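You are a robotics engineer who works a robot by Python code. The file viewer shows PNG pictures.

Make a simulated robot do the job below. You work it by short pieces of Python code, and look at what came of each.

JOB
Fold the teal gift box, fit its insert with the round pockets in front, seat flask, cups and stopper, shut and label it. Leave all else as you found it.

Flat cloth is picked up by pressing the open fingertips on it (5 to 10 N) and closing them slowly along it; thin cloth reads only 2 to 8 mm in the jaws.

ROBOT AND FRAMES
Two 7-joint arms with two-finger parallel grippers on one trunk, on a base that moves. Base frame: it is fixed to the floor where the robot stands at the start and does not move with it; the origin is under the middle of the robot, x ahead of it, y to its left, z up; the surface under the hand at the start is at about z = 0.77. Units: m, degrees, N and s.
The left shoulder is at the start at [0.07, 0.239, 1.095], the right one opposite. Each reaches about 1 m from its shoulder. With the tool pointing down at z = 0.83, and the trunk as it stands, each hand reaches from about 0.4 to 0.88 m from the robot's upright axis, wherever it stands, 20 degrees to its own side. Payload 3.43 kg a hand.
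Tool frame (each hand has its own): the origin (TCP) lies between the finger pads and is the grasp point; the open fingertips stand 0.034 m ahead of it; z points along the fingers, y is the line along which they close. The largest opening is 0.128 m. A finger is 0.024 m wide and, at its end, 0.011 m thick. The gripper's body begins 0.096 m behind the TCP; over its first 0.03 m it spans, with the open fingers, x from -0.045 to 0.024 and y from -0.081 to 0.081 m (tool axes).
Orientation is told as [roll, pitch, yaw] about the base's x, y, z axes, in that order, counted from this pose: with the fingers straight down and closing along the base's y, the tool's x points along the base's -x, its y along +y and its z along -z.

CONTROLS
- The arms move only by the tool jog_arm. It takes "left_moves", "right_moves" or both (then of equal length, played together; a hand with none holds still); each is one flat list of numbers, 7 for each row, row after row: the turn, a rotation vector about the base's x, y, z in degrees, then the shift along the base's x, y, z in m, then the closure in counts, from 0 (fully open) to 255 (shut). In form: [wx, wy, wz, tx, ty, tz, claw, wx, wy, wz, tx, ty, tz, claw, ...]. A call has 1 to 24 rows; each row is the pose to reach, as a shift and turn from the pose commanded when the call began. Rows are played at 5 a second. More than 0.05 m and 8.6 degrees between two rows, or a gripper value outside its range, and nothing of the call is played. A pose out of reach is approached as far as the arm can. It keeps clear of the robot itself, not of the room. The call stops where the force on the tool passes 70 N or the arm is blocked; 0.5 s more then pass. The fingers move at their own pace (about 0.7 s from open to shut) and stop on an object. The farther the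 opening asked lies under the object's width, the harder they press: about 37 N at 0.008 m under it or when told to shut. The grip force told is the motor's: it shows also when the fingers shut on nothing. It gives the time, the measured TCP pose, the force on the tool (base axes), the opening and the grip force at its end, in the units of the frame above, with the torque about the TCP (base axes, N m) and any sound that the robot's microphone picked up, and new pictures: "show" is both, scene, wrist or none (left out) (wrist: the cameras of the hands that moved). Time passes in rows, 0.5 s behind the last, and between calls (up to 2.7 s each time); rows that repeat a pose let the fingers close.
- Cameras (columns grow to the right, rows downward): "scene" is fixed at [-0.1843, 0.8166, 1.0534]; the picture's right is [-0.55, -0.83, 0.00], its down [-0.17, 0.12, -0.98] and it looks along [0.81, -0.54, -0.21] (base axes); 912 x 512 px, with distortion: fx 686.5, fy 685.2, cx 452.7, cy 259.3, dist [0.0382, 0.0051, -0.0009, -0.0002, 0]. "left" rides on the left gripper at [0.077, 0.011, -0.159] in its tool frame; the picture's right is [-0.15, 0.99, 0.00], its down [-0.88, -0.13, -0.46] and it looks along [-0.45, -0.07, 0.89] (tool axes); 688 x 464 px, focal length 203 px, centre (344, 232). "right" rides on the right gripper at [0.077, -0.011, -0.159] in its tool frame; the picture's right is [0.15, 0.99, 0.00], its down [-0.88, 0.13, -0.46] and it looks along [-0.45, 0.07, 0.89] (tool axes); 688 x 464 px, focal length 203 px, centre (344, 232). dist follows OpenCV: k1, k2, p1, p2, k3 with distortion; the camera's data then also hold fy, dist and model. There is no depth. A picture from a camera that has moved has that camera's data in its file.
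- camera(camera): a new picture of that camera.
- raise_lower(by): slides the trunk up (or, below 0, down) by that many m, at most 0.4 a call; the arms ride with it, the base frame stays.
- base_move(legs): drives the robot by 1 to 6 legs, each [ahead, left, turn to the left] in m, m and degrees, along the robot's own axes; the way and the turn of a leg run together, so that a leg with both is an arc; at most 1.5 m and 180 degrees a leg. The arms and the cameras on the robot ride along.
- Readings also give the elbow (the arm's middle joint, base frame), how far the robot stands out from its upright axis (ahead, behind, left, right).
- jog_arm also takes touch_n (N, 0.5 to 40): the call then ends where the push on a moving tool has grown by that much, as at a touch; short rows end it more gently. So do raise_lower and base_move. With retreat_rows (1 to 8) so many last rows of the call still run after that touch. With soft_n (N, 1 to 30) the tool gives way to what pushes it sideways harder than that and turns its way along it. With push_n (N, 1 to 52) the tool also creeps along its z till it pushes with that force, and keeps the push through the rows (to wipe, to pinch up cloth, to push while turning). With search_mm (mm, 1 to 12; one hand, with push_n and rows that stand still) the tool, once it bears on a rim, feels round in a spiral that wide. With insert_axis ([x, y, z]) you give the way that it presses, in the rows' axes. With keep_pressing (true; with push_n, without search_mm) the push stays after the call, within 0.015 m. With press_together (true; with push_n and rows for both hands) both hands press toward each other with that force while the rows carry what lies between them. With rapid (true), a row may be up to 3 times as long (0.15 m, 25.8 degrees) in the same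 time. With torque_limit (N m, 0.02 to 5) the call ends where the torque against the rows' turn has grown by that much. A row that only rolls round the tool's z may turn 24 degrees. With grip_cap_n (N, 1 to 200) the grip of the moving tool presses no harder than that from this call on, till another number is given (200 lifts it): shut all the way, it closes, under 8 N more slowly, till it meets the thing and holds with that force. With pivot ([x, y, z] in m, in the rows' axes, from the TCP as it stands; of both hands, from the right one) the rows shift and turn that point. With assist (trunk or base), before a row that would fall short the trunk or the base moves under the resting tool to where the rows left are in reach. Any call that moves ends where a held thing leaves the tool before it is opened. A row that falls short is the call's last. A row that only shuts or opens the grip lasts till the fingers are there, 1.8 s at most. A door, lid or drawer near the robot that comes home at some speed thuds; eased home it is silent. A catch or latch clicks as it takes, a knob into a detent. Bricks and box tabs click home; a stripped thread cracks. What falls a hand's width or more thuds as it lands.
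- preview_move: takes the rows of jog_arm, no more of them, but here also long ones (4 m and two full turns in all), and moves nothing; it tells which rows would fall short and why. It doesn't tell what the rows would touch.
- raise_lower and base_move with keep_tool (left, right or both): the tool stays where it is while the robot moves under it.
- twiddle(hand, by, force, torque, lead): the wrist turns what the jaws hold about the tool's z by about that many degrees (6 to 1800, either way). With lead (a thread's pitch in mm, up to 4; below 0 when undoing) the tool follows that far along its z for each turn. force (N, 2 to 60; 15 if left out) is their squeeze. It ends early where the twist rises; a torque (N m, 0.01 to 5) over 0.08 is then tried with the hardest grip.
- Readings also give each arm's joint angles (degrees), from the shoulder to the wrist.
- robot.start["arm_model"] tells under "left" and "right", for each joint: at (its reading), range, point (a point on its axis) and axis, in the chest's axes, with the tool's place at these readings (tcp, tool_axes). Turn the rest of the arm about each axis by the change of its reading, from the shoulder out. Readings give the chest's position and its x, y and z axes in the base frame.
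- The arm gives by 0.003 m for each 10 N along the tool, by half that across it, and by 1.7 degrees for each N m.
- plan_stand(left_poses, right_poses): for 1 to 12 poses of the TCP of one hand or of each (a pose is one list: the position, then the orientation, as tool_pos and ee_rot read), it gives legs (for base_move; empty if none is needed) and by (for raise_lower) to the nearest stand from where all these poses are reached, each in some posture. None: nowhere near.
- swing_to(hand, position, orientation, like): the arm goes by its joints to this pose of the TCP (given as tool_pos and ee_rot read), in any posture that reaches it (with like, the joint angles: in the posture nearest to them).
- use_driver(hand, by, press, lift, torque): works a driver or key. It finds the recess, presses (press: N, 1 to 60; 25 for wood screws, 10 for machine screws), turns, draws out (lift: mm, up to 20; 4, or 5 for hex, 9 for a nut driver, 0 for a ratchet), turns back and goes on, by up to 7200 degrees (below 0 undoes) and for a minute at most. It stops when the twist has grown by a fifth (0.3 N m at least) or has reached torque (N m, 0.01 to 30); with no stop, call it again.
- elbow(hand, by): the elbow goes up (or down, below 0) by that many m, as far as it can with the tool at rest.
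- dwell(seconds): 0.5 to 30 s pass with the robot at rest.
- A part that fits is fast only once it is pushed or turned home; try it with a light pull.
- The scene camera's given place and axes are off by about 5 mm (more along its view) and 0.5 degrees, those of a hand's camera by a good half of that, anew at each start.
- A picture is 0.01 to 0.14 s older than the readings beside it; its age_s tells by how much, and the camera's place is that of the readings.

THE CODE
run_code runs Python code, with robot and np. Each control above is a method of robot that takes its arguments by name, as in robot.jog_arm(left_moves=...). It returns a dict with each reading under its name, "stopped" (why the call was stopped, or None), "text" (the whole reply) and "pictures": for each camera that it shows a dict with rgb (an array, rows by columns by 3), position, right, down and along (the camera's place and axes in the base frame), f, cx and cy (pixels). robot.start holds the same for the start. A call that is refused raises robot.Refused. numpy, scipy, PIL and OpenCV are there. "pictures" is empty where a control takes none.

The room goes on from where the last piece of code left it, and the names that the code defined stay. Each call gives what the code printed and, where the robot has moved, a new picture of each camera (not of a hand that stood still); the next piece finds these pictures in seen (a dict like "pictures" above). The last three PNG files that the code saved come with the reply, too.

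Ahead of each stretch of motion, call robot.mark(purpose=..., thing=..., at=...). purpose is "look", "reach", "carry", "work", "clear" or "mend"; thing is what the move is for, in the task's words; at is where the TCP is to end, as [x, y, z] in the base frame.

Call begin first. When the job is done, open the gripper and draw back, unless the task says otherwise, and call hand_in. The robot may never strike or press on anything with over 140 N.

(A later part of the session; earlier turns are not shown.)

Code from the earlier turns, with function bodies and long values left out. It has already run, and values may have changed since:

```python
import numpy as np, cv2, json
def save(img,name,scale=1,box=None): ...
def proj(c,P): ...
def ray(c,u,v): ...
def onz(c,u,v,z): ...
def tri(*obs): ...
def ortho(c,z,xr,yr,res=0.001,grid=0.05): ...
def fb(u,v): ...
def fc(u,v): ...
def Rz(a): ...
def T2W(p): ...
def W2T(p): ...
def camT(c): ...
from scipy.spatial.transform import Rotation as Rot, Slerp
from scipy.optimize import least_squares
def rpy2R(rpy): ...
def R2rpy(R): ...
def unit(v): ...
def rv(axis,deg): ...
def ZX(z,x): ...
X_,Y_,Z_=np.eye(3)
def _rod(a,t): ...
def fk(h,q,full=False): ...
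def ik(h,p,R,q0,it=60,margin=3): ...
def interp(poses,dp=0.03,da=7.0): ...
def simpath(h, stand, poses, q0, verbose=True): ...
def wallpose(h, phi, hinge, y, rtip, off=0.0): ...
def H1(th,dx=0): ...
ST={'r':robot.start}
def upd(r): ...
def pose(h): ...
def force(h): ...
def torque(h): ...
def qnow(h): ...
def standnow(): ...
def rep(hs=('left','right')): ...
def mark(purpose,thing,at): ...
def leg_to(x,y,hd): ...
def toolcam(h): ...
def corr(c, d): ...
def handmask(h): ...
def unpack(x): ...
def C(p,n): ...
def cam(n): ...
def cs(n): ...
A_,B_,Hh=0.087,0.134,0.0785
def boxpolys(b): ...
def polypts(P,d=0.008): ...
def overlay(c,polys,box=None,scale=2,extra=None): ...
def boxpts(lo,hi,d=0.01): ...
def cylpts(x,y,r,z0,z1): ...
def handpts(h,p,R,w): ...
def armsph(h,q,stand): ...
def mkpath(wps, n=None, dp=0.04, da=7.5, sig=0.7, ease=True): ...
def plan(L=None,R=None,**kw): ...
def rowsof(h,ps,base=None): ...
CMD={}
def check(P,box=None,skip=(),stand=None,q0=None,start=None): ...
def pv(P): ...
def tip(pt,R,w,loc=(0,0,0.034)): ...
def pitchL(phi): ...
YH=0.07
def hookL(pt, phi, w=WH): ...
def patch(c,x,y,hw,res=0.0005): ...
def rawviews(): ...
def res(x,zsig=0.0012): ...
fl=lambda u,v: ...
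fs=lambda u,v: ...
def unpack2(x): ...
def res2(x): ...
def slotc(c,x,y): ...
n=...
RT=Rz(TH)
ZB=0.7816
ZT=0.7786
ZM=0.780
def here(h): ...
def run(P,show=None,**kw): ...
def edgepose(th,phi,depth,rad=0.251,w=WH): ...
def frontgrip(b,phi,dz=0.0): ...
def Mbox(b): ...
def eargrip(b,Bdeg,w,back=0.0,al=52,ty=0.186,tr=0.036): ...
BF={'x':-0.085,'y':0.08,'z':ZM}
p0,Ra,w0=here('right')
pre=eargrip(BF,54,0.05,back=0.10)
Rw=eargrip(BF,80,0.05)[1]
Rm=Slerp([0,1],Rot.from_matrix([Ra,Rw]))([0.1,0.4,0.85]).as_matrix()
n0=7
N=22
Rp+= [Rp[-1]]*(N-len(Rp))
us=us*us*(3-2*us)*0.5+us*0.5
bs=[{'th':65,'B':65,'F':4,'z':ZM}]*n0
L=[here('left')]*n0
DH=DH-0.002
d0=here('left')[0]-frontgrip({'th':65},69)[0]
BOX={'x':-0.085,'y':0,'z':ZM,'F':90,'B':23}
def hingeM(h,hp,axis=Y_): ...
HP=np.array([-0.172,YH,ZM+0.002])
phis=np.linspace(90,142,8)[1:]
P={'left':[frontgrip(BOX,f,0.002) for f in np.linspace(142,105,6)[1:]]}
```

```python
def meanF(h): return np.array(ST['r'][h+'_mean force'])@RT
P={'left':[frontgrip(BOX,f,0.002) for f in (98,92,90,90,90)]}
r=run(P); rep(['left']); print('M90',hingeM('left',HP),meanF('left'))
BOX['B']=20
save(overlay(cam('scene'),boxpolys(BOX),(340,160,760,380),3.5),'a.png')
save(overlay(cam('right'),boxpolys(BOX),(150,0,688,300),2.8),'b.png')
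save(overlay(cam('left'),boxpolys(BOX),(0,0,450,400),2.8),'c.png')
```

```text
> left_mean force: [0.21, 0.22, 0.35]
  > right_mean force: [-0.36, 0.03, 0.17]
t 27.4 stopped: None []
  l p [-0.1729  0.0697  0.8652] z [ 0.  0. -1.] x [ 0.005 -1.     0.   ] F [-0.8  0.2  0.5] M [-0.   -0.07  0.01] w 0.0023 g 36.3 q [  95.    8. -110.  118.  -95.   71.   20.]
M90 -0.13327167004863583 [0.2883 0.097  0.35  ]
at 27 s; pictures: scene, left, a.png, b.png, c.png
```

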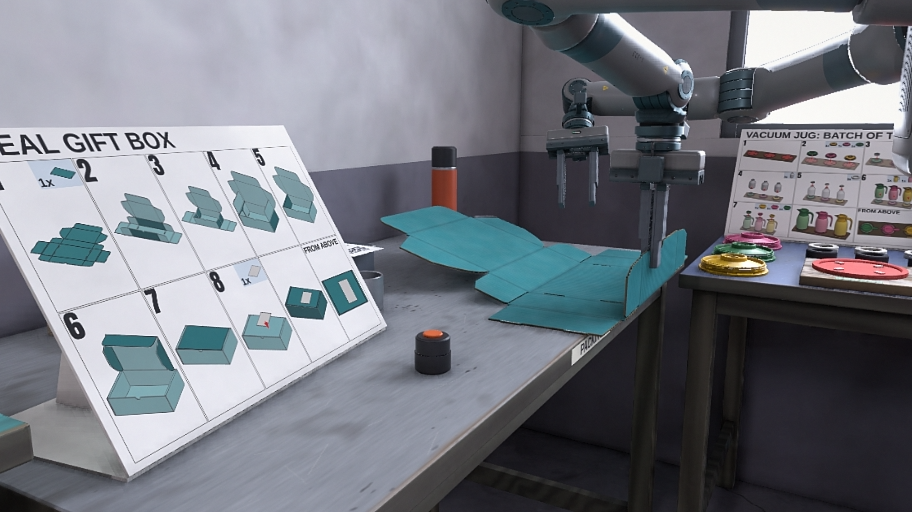

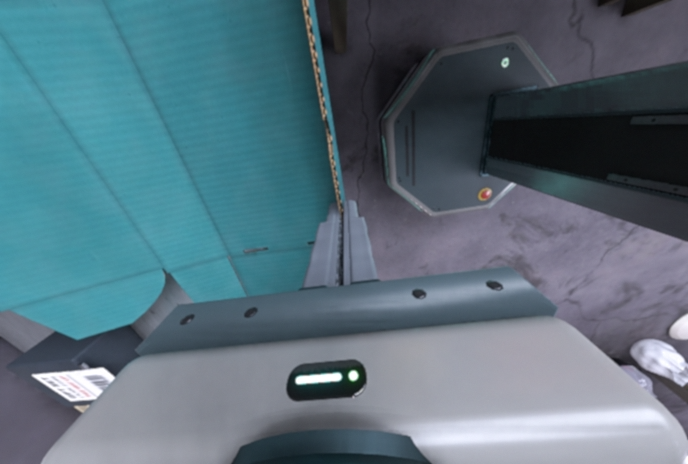

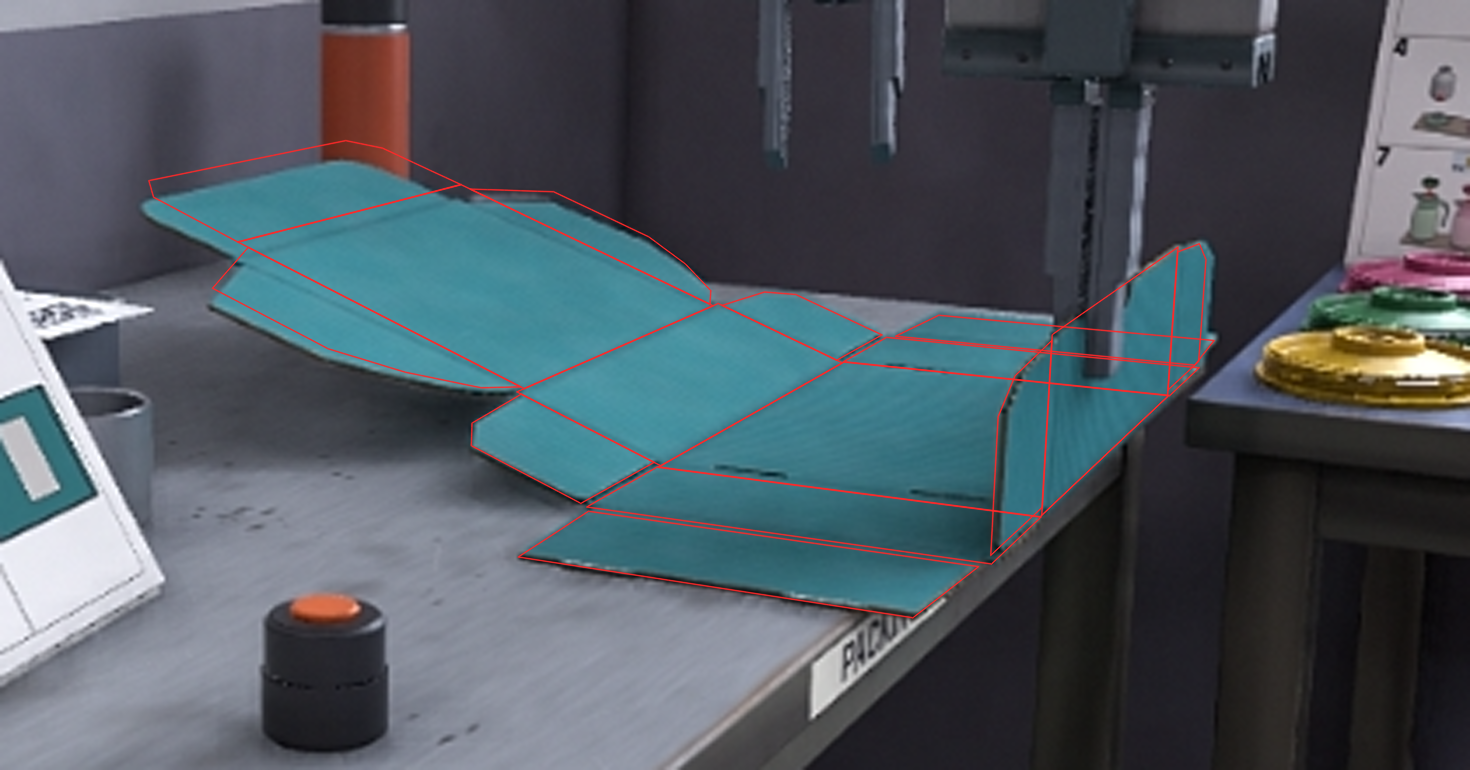

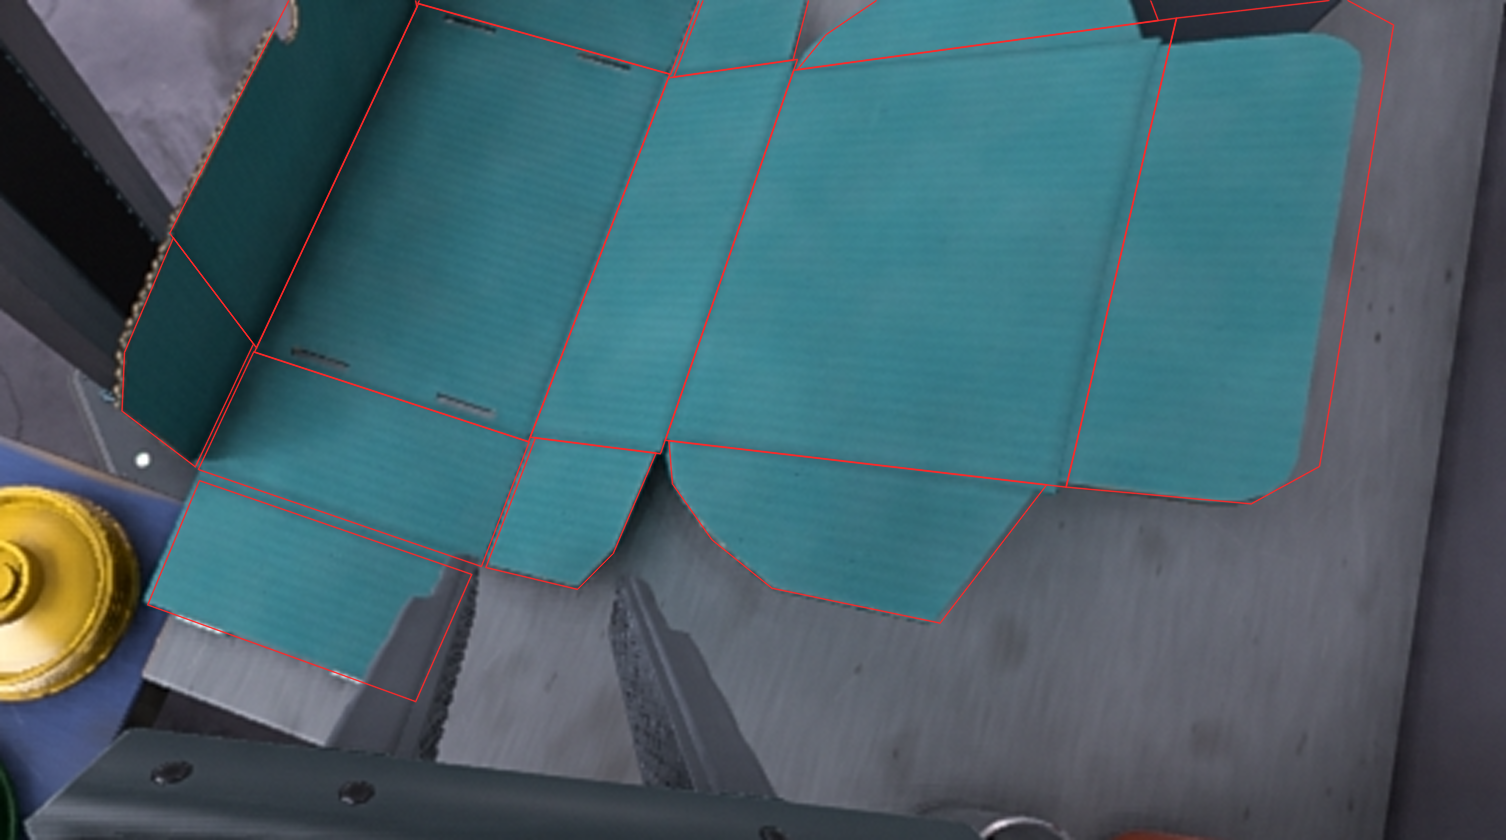

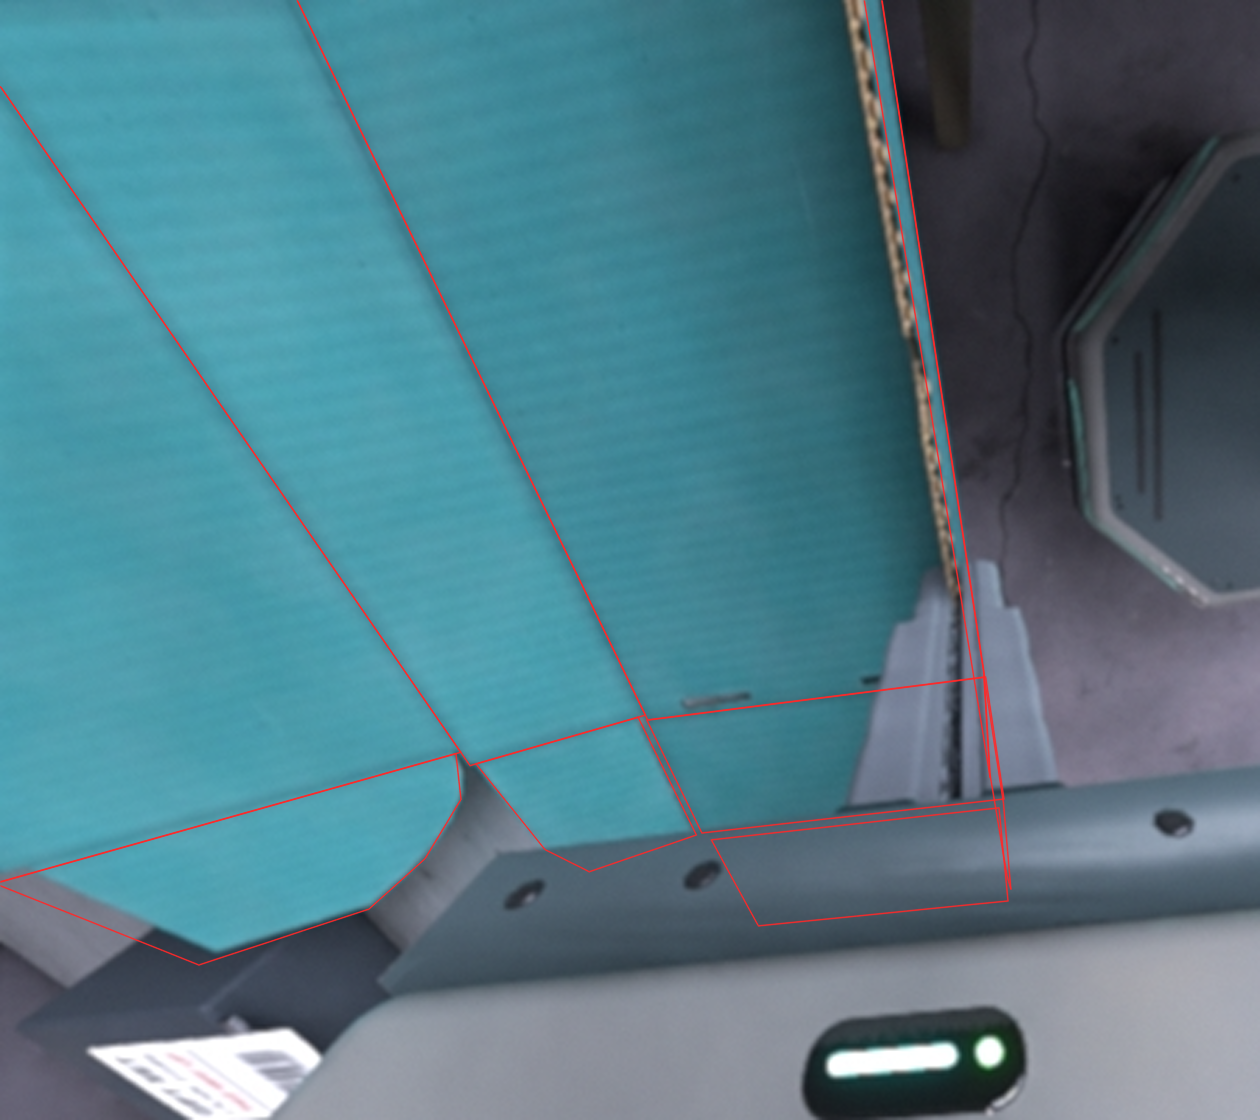

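```python
def avgFM(h,n=12):
    F=[];M=[]
    for i in range(n):
        r=robot.camera(camera=h); F.append(r[h+'_wrist_force']); M.append(r[h+'_wrist_torque'])
    return np.mean(F,0)@RT,np.mean(M,0)@RT,np.std(F,0),np.std(M,0)
print(avgFM('left')); print(avgFM('right'))
B1={'x':-0.085,'y':-0.06,'z':ZM,'F':90,'B':20,'lid':-2}
AL=12
def eg(B,w,back=0.0): return eargrip(B1,B,w,back,al=AL,ty=0.183,tr=0.038)
pre=eg(20,0.04,0.06)
p0,Ra,w0=here('right')
Rm=Slerp([0,1],Rot.from_matrix([Ra,pre[1]]))([0.55]).as_matrix()
P=plan(R=[(np.array([0.06,-0.345,0.88]),Rm[0],0.045),pre]); n=len(P['right'])
bs=[{**B1,'y':-0.06*np.clip((i-3)/(n-6),0,1)} for i in range(n)]
P['left']=[frontgrip(b,90,0.002) for b in bs]
q=check(P,bs); pv(P)
P2={'right':[eg(20,0.04,0.03),eg(20,0.04,0.0)]+[eg(B,0) for B in np.arange(20,151,6.5)]}
check(P2,[B1]*2+[{**B1,'B':B} for B in np.arange(20,151,6.5)],q0=q,start={h:P[h][-1] for h in P})
pv({'right':P['right']+P2['right']})
print(pre)
```

```text
Traceback (most recent call last):
  File "code25", line 7, in <module>
    print(avgFM('left')); print(avgFM('right'))
          ~~~~~^^^^^^^^
  File "code25", line 5, in avgFM
    r=robot.camera(camera=h); F.append(r[h+'_wrist_force']); M.append(r[h+'_wrist_torque'])
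                                       ~^^^^^^^^^^^^^^^^^^
KeyError: 'left_wrist_force'
at 27 s; pictures: none, as the robot has not moved
```

```python
B1={'x':-0.085,'y':-0.06,'z':ZM,'F':90,'B':20,'lid':-2}
AL=12
def eg(B,w,back=0.0): return eargrip(B1,B,w,back,al=AL,ty=0.183,tr=0.038)
pre=eg(20,0.04,0.06)
p0,Ra,w0=here('right'); CMD['right']=(p0+[-0.001,0,-0.0075],Ra,w0); p0,Ra,w0=here('right')
Rm=Slerp([0,1],Rot.from_matrix([Ra,pre[1]]))([0.55]).as_matrix()
P=plan(R=[(np.array([0.06,-0.345,0.88]),Rm[0],0.045),pre]); n=len(P['right'])
bs=[{**B1,'y':-0.06*np.clip((i-3)/(n-6),0,1)} for i in range(n)]
P['left']=[frontgrip(b,90,0.002) for b in bs]
q=check(P,bs); pv(P)
P2={'right':[eg(20,0.04,0.03),eg(20,0.04,0.0)]+[eg(B,0) for B in np.arange(20,151,6.5)]}
check(P2,[B1]*2+[{**B1,'B':B} for B in np.arange(20,151,6.5)],q0=q,start={h:P[h][-1] for h in P})
pv({'right':P['right']+P2['right']})
print(pre)
```

```text
rows 12 ik {'right': array([0.044, 9.112]), 'left': array([0., 0.])} q {'right': array([  60.,   39., -102.,   14.,   -0.,  112.,  -58.]), 'left': array([  94.,    0., -108.,  110.,  -93.,   72.,   18.])}
  near: r-fing-table -0.014@11, l-fing-b_F 0.000@8, r-fing-b_BR 0.031@9
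right hand would fall short: row 5, 6, 7, 8, 9, 10, 11, 12 (row 5: joint 6 at its end (1 is at the shoulder); short by 0.012 m and 6.0 degrees; no clear posture reaches the last pose from here; it does with the base 0.071 m ahead and -0.071 to the left and the trunk moved by -0.15; with assist the robot looks for a place from which the rows are in reach)
rows 23 ik {'right': array([0.033, 6.938])} q {'right': array([  19.,   53.,  -29.,   66.,  -34.,   81., -167.])}
  near: l-arm-b_tuck -0.041@18, r-fing-table -0.023@1, l-fing-b_F 0.000@0, l-body-b_tuck 0.001@21, r-fing-b_BR 0.001@13, l-body-b_lid 0.001@17, l-fing-b_lid 0.001@20, r-fing-b_IR 0.002@22, l-fing-b_tuck 0.002@20, r-fing-b_OR 0.005@22, l-body-b_DL 0.008@17, r-body-b_IR 0.010@20, r-arm-blue 0.019@22, l-arm-b_lid 0.024@18, r-body-blue 0.026@21
right hand would fall short: row 4, 5, 6, 7, 8, 9, 10, 11, 12, 13 (row 4: joint 6 at its end (1 is at the shoulder); short by 0.012 m and 6.0 degrees; another posture of the arm reaches the last pose; with assist the robot looks for a place from which the rows are in reach)
(array([ 0.0561, -0.3349,  0.7997]), array([[ 0.9192,  0.342 , -0.1954],
       [ 0.2079,  0.    ,  0.9781],
       [ 0.3345, -0.9397, -0.0711]]), 0.04)
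at 27 s; pictures: scene
```

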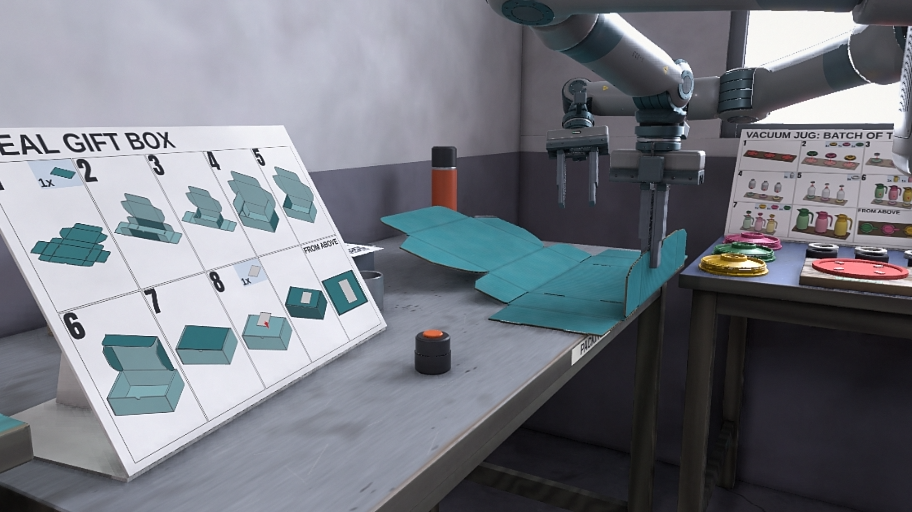

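```python
from matplotlib.path import Path as MP
```

```text
Traceback (most recent call last):
  File "code27", line 2, in <module>
    from matplotlib.path import Path as MP
ModuleNotFoundError: No module named 'matplotlib'
at 27 s; pictures: none, as the robot has not moved
```

```python
def inpoly(P2,poly):
    x,y=P2[:,0],P2[:,1]; ins=np.zeros(len(P2),bool)
    for a,b in zip(poly,np.roll(poly,-1,0)):
        if a[1]!=b[1]: ins^=((a[1]>y)!=(b[1]>y))&(x<(b[0]-a[0])*(y-a[1])/(b[1]-a[1])+a[0])
    return ins
def finepts(w,which=(1,-1)):
    f=np.vstack([boxpts((-0.012,w/2,-0.012),(0.012,w/2+0.011,0.034),0.002),boxpts((-0.012,w/2,-0.096),(0.012,w/2+0.018,-0.012),0.003)])
    return np.vstack([f*[1,s,1] for s in which])
def rest(polys,names_,nrm,tp,R,w,which=(1,-1),loc=(0,0,0.034),half=0.0015):
    # slide the hand along nrm (the side it pushes from) until the fingers rest on the coplanar panels
    p=tp-R@np.array(loc); pts=finepts(w,which)@R.T+p; o=polys[names_[0]][0]
    e1=unit(polys[names_[0]][1]-o); e2=np.cross(nrm,e1); B2=np.stack([e1,e2],1); ins=np.zeros(len(pts),bool)
    for n in names_: ins|=inpoly((pts-o)@B2,(polys[n]-o)@B2)
    return (p+nrm*(half-((pts[ins]-o)@nrm).min()),R,w)
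def backpush(b,B,y,r,d,xh=(0,1,0.5)):
    bb={**b,'B':B,'lid':0}; Rb,tb=Mbox(bb); a=np.radians(B); er=np.array([np.cos(a),0,np.sin(a)]); n=np.array([np.sin(a),0,-np.cos(a)])
    return rest(boxpolys(bb),['B','BR','lid','DR','tuck'],Rb@n,Rb@(np.array([A_,y,0])+er*r)+tb,ZX(-np.array(d,float),xh),0.0)
KB=np.array([[18,-0.170,0.178,-0.25,-0.72,0.65],[30,-0.163,0.178,-0.18,-0.75,0.63],[45,-0.158,0.175,-0.05,-0.75,0.66],[70,-0.153,0.17,0.12,-0.72,0.68],[95,-0.15,0.16,0.25,-0.66,0.71],[115,-0.135,0.125,0.27,-0.6,0.75],[130,-0.11,0.078,0.22,-0.55,0.8],[147,-0.10,0.06,0.12,-0.5,0.85]])
def kb(B): v=[np.interp(B,KB[:,0],KB[:,i]) for i in range(1,6)]; return backpush(B1,B,v[0],v[1],v[2:])
h0=kb(18); hk=(h0[0]-[0,0,0.009],h0[1],0.0); pre=(hk[0]-h0[1][:,2]*0.05,h0[1],0.0)
# left: shift blank, let go, go to the flap
RLf=rv(X_,-25)@pitchL(90)
def flapL(dz): return tip([-0.072,B1['y']+0.25,ZB+0.012*np.sin(np.radians(25))+dz],RLf,0.09)
g1=frontgrip(B1,90,0.002)
Ls=mkpath([here('left'),g1],dp=0.02)
Lm=mkpath([g1,(g1[0]+[0,0,0.004],g1[1],0.03),(g1[0]+[-0.003,0.005,0.05],g1[1],0.045),(g1[0]+[0.03,0.08,0.055],rv(X_,-10)@g1[1],0.07),flapL(0.05),flapL(0.006)],sig=0.5)
Lp=Ls+Lm; n=len(Lp)
Rp=[here('right')]*3+mkpath([here('right'),(np.array([0.11,-0.315,0.90]),pre[1],0.02),pre],n=n-3)
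P={'left':Lp,'right':Rp}
bs=[{**B1,'y':-0.06*min(1,(i+1)/len(Ls))} for i in range(n)]
q=check(P,bs); pv(P)
Bs=list(np.r_[22:125:8.5,130,136,142,147])
P2={'right':[(hk[0]-h0[1][:,2]*0.022,h0[1],0.),hk]+[kb(B) for B in Bs]}
check(P2,[B1]*2+[{**B1,'B':B,'lid':0,'F':82} for B in Bs],q0=q,start={'left':flapL(0),'right':pre})
pv({'right':P['right'][3::3]+P2['right']})
print(np.array([p[0] for p in P2['right']]))
```

```text
rows 14 ik {'left': array([0., 0.]), 'right': array([0., 0.])} q {'left': array([  83.,   40., -106.,  112.,  -94.,   50.,  -21.]), 'right': array([  60.,   46.,  -59.,   47.,  -61.,   72., -102.])}
  near: l-fing-b_F 0.000@1, l-fing-b_IL 0.008@13, r-fing-b_DR 0.008@12, l-fing-table 0.009@13, l-fing-b_FL 0.015@9, r-fing-table 0.030@13, l-fing-b_OL 0.032@13
every row is in reach
rows 19 ik {'right': array([0., 0.])} q {'right': array([ 62.,  59., -72.,  99., -75.,  74., -57.])}
  near: r-fing-table -0.002@1, r-fing-b_DR 0.001@7, r-fing-b_B 0.002@16, r-fing-b_lid 0.003@15, l-fing-b_IL 0.003@0, l-fing-table 0.003@0, r-fing-b_BR 0.012@15, l-fing-b_BL 0.026@18, l-fing-b_OL 0.029@0
every row is in reach
[[ 0.1697 -0.2703  0.8242]
 [ 0.1752 -0.2544  0.8099]
 [ 0.175  -0.2525  0.8297]
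 [ 0.1732 -0.2484  0.8512]
 [ 0.1658 -0.2456  0.8755]
 [ 0.153  -0.2429  0.8999]
 [ 0.1343 -0.241   0.9226]
 [ 0.11   -0.2389  0.9425]
 [ 0.0803 -0.237   0.9573]
 [ 0.0489 -0.2352  0.9648]
 [ 0.0226 -0.2335  0.966 ]
 [ 0.0013 -0.2295  0.9586]
 [-0.0165 -0.2223  0.942 ]
 [-0.0297 -0.2146  0.9229]
 [-0.0329 -0.1995  0.8943]
 [-0.0307 -0.1888  0.8754]
 [-0.0345 -0.1847  0.8668]
 [-0.0369 -0.1806  0.8583]
 [-0.0379 -0.1771  0.8515]]
at 27 s; pictures: scene
```

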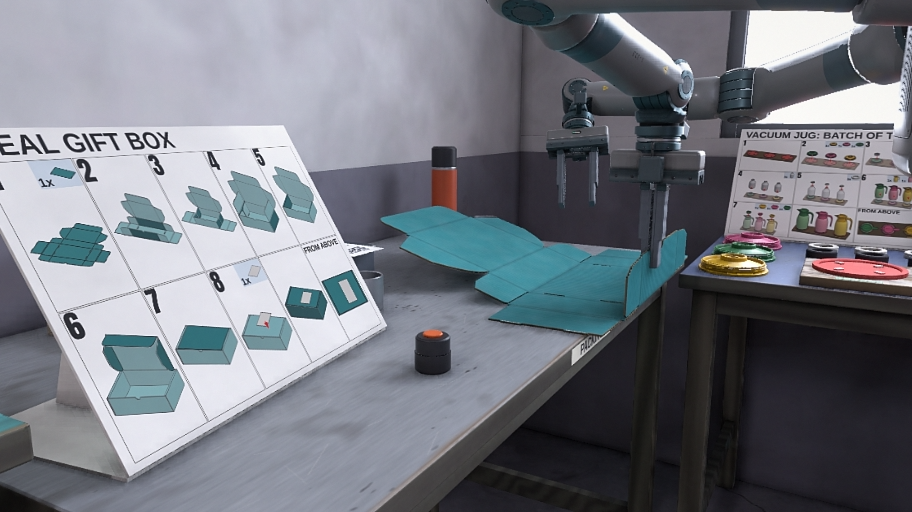

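```python
KB[0]=[18,-0.173,0.192,-0.25,-0.77,0.58]; KB[1]=[30,-0.163,0.185,-0.18,-0.77,0.61]
h0=kb(18); hk=(h0[0]-[0,0,0.005],h0[1],0.0); pre=(hk[0]-h0[1][:,2]*0.045,h0[1],0.0)
print('lowest',(finepts(0)@hk[1].T+hk[0])[:,2].min()-ZT)
Lm=mkpath([g1,(g1[0]+[0,0,0.003],g1[1],0.035),(g1[0]+[-0.003,0.002,0.055],g1[1],0.05),(g1[0]+[0.035,0.08,0.06],rv(X_,-10)@g1[1],0.07),flapL(0.055),flapL(0.006)],sig=0.4)
Lp=Ls+Lm; n=len(Lp)
Rp=[here('right')]*2+mkpath([here('right'),(np.array([0.115,-0.325,0.895]),pre[1],0.02),pre],n=n-2)
P={'left':Lp,'right':Rp}
bs=[{**B1,'y':-0.06*min(1,(i+1)/len(Ls))} for i in range(n)]
q=check(P,bs)
mark('work','teal gift box: shift it and pin the left flap',Lp[-1][0])
r=run(P); rep()
r=run({'left':[here('left')]*2},push_n=20,keep_pressing=True,insert_axis=[0,0,-1]); rep(['left'])
BOX={**B1,'F':80}
save(overlay(cam('scene'),boxpolys(BOX),(340,160,760,380),3.5),'a.png')
save(overlay(cam('right'),boxpolys(BOX),None,2),'b.png')
save(overlay(cam('left'),boxpolys(BOX),None,2),'c.png')
```

```text
lowest 0.012109525576100122
rows 15 ik {'left': array([0., 0.]), 'right': array([0., 0.])} q {'left': array([  83.,   40., -105.,  112.,  -94.,   50.,  -21.]), 'right': array([  62.,   42.,  -57.,   36.,  -57.,   78., -110.])}
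  near: l-fing-b_F 0.000@1, l-fing-b_IL 0.008@14, r-fing-b_DR 0.008@14, l-fing-table 0.009@14, l-fing-b_FL 0.022@10, l-fing-b_OL 0.032@14
t 31.0 stopped: None []
  l p [-0.0726  0.2035  0.8241] z [ 0.008 -0.421 -0.907] x [ 0.003 -0.907  0.421] F [-0.1 -0.8  1.3] M [-0.02 -0.02 -0.02] w 0.0893 g 0.1 q [  82.   41. -105.  114.  -96.   50.  -19.]
  r p [ 0.175  -0.2958  0.8475] z [ 0.249  0.779 -0.576] x [-0.125  0.615  0.778] F [-0.3 -0.1 -0.1] M [-0.02 -0.01  0.03] w 0.0 g 29.1 q [  62.   42.  -56.   35.  -58.   78. -111.]
  > left_mean force: [-1.55, 0.33, 6.05]
  > right_mean force: [-0.13, 0.11, -0.18]
t 32.0 stopped: None []
  l p [-0.0735  0.2046  0.8168] z [ 0.02  -0.423 -0.906] x [-0.002 -0.906  0.423] F [-3.6  0.7 12.8] M [ 0.01 -0.5   0.03] w 0.0887 g 0.1 q [  81.   41. -105.  114.  -98.   50.  -18.]
at 32 s; pictures: scene, right, left, a.png, b.png, c.png
```

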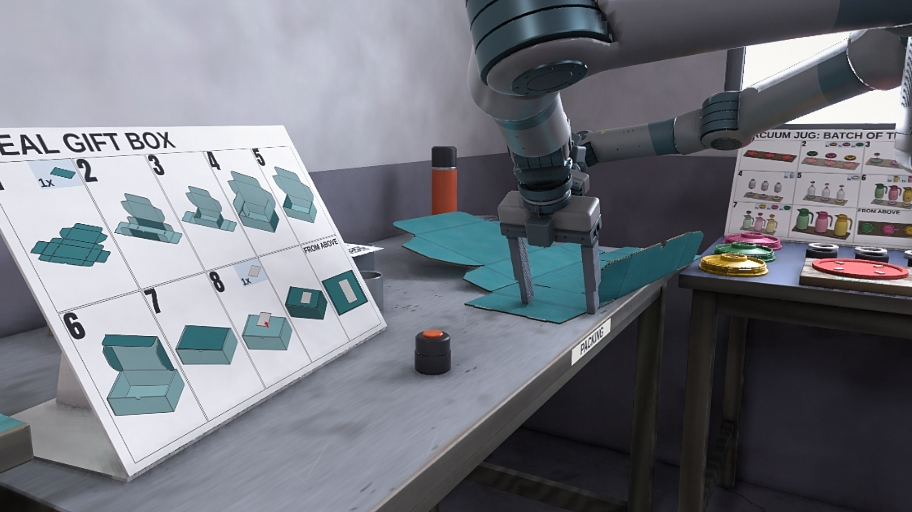

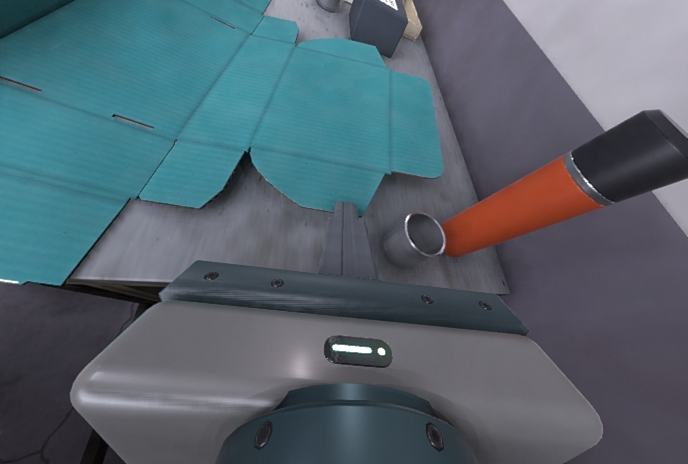

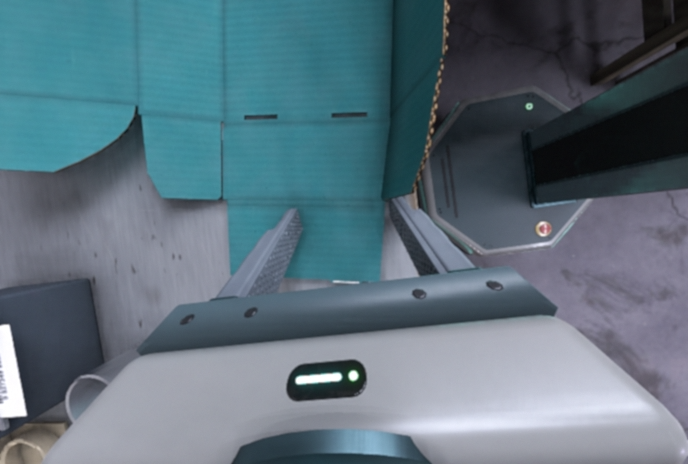

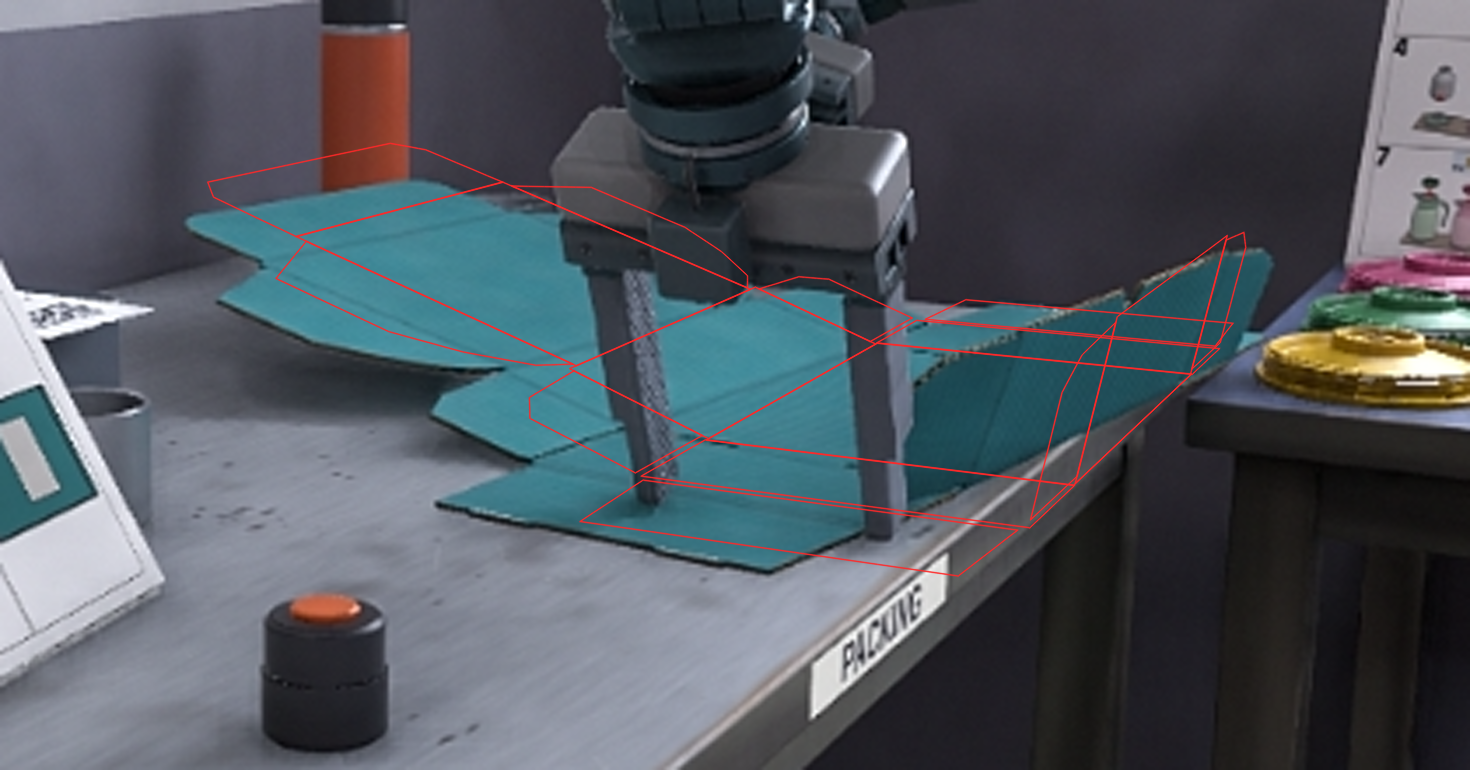

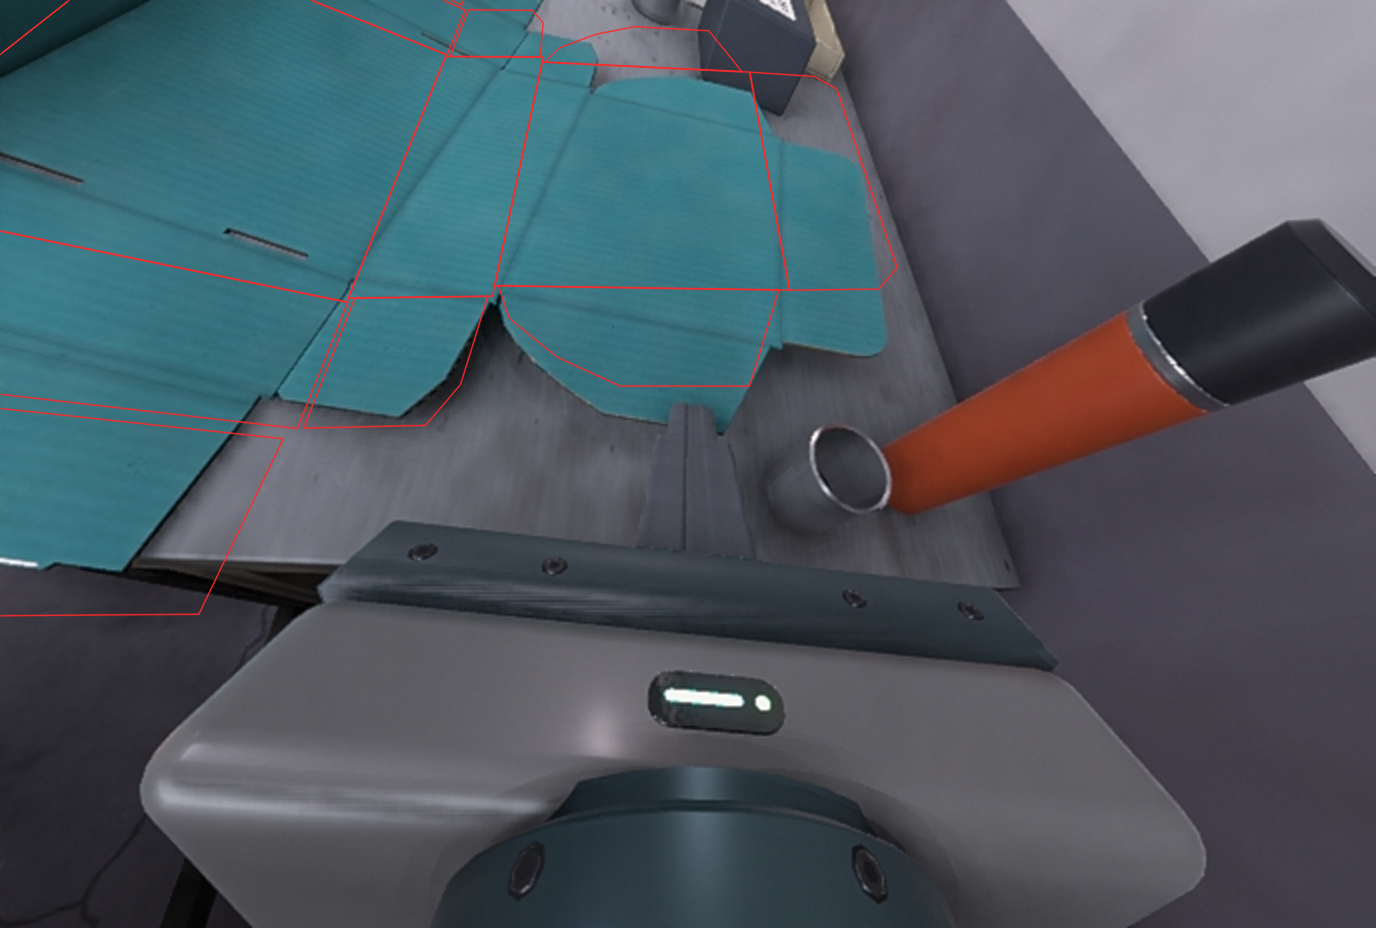

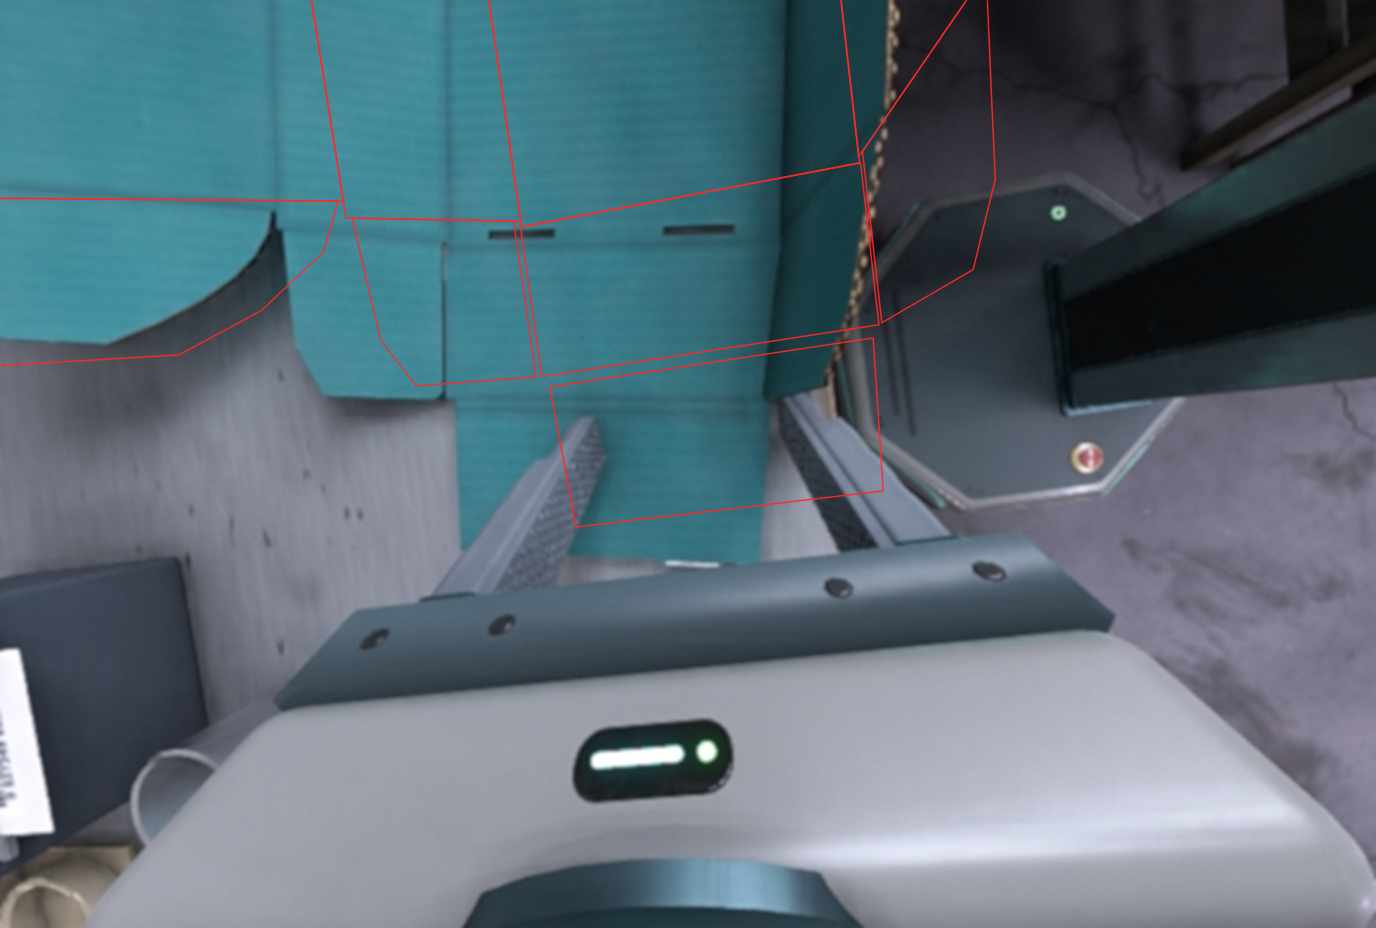

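```python
FLAT=boxpolys({'z':0})
def onpanel(b,name,xy,polys=None):
    P=(polys or boxpolys(b))[name]; F=FLAT[name]
    A=np.c_[F[:,:2],np.ones(len(F))]; M=np.linalg.lstsq(A,P,rcond=None)[0]
    return np.r_[xy[0],xy[1],1]@M
def fitbox(b0,keys,obs,prior=None):
    def f(x):
        b={**b0,**dict(zip(keys,x))}; Pl=boxpolys(b)
        r=[proj(c,onpanel(b,n,xy,Pl))-uv for c,n,xy,uv in obs]
        r.append([(x[i]-b0.get(k,0))/(0.1 if k in('x','y','z') else 60) for i,k in enumerate(keys)])
        return np.concatenate(r)
    s=least_squares(f,[b0.get(k,0)+1e-6 for k in keys],loss='soft_l1',x_scale=[0.001 if k in('x','y','z') else 0.3 for k in keys])
    print({k:round(float(v),4) for k,v in zip(keys,s.x)},'res',np.abs(s.fun[:2*len(obs)]).reshape(-1,2).max(1).round(1))
    return {**b0,**{k:float(v) for k,v in zip(keys,s.x)}}
def px(u,v,s=2,o=(0,0)): return np.array([(u+0.5)/s-0.5+o[0],(v+0.5)/s-0.5+o[1]])
cL,cR,cS=cam('left'),cam('right'),cam('scene'); ps=lambda u,v:px(u,v,3.5,(340,160))
obs=[(cL,'base',(0.046,0.1275),px(521,234)),(cL,'base',(-0.046,0.1275),px(698,230)),(cL,'BL',(0.0905,0.213),px(444,399)),(cL,'BL',(0.147,0.213),px(327,395)),(cL,'B',(0.1655,0.123),px(273,213)),(cL,'DL',(0.238,0.191),px(105,344)),(cL,'FL',(-0.0905,0.213),px(765,400)),(cL,'FL',(-0.147,0.213),px(826,387)),(cL,'IL',(-0.0805,0.2955),px(762,563)),
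(cR,'base',(0.046,-0.1275),px(266,243)),(cR,'base',(-0.028,-0.1275),px(82,181)),(cR,'BR',(0.0905,-0.213),px(279,398)),(cR,'BR',(0.147,-0.213),px(402,417)),(cR,'DR',(0.305,-0.191),px(724,434)),(cR,'DR',(0.238,-0.191),px(600,413)),(cR,'lid',(0.3355,-0.123),px(783,347)),(cR,'IR',(0.0805,-0.2955),px(131,570)),
(cS,'IL',(0.0805,0.2955),ps(436,505)),(cS,'IL',(-0.0805,0.2955),ps(771,571)),(cS,'FR',(-0.147,-0.213),ps(1272,258)),(cS,'DL',(0.305,0.191),ps(219,301)),(cS,'F',(-0.16,0),ps(1130,297))]
BOX=fitbox({**B1,'x':-0.05,'yaw':-10,'F':68,'B':15},['x','y','yaw','F','B','lid','FL','FR'],obs)
save(overlay(cS,boxpolys(BOX),(340,160,760,380),3.5),'a.png')
save(overlay(cR,boxpolys(BOX),None,2),'b.png')
save(overlay(cL,boxpolys(BOX),None,2),'c.png')
```

```text
{'x': -0.0642, 'y': -0.0383, 'yaw': -8.5573, 'F': 72.8225, 'B': 18.1222, 'lid': -6.3091, 'FL': 5.8055, 'FR': -2.2362} res [2.6 2.4 1.5 1.2 1.3 2.7 1.1 0.2 1.1 4.2 5.4 3.1 1.9 1.5 0.9 0.4 3.8 0.6 0.3 2.  1.7 0.3]
at 32 s; pictures: a.png, b.png, c.png
```

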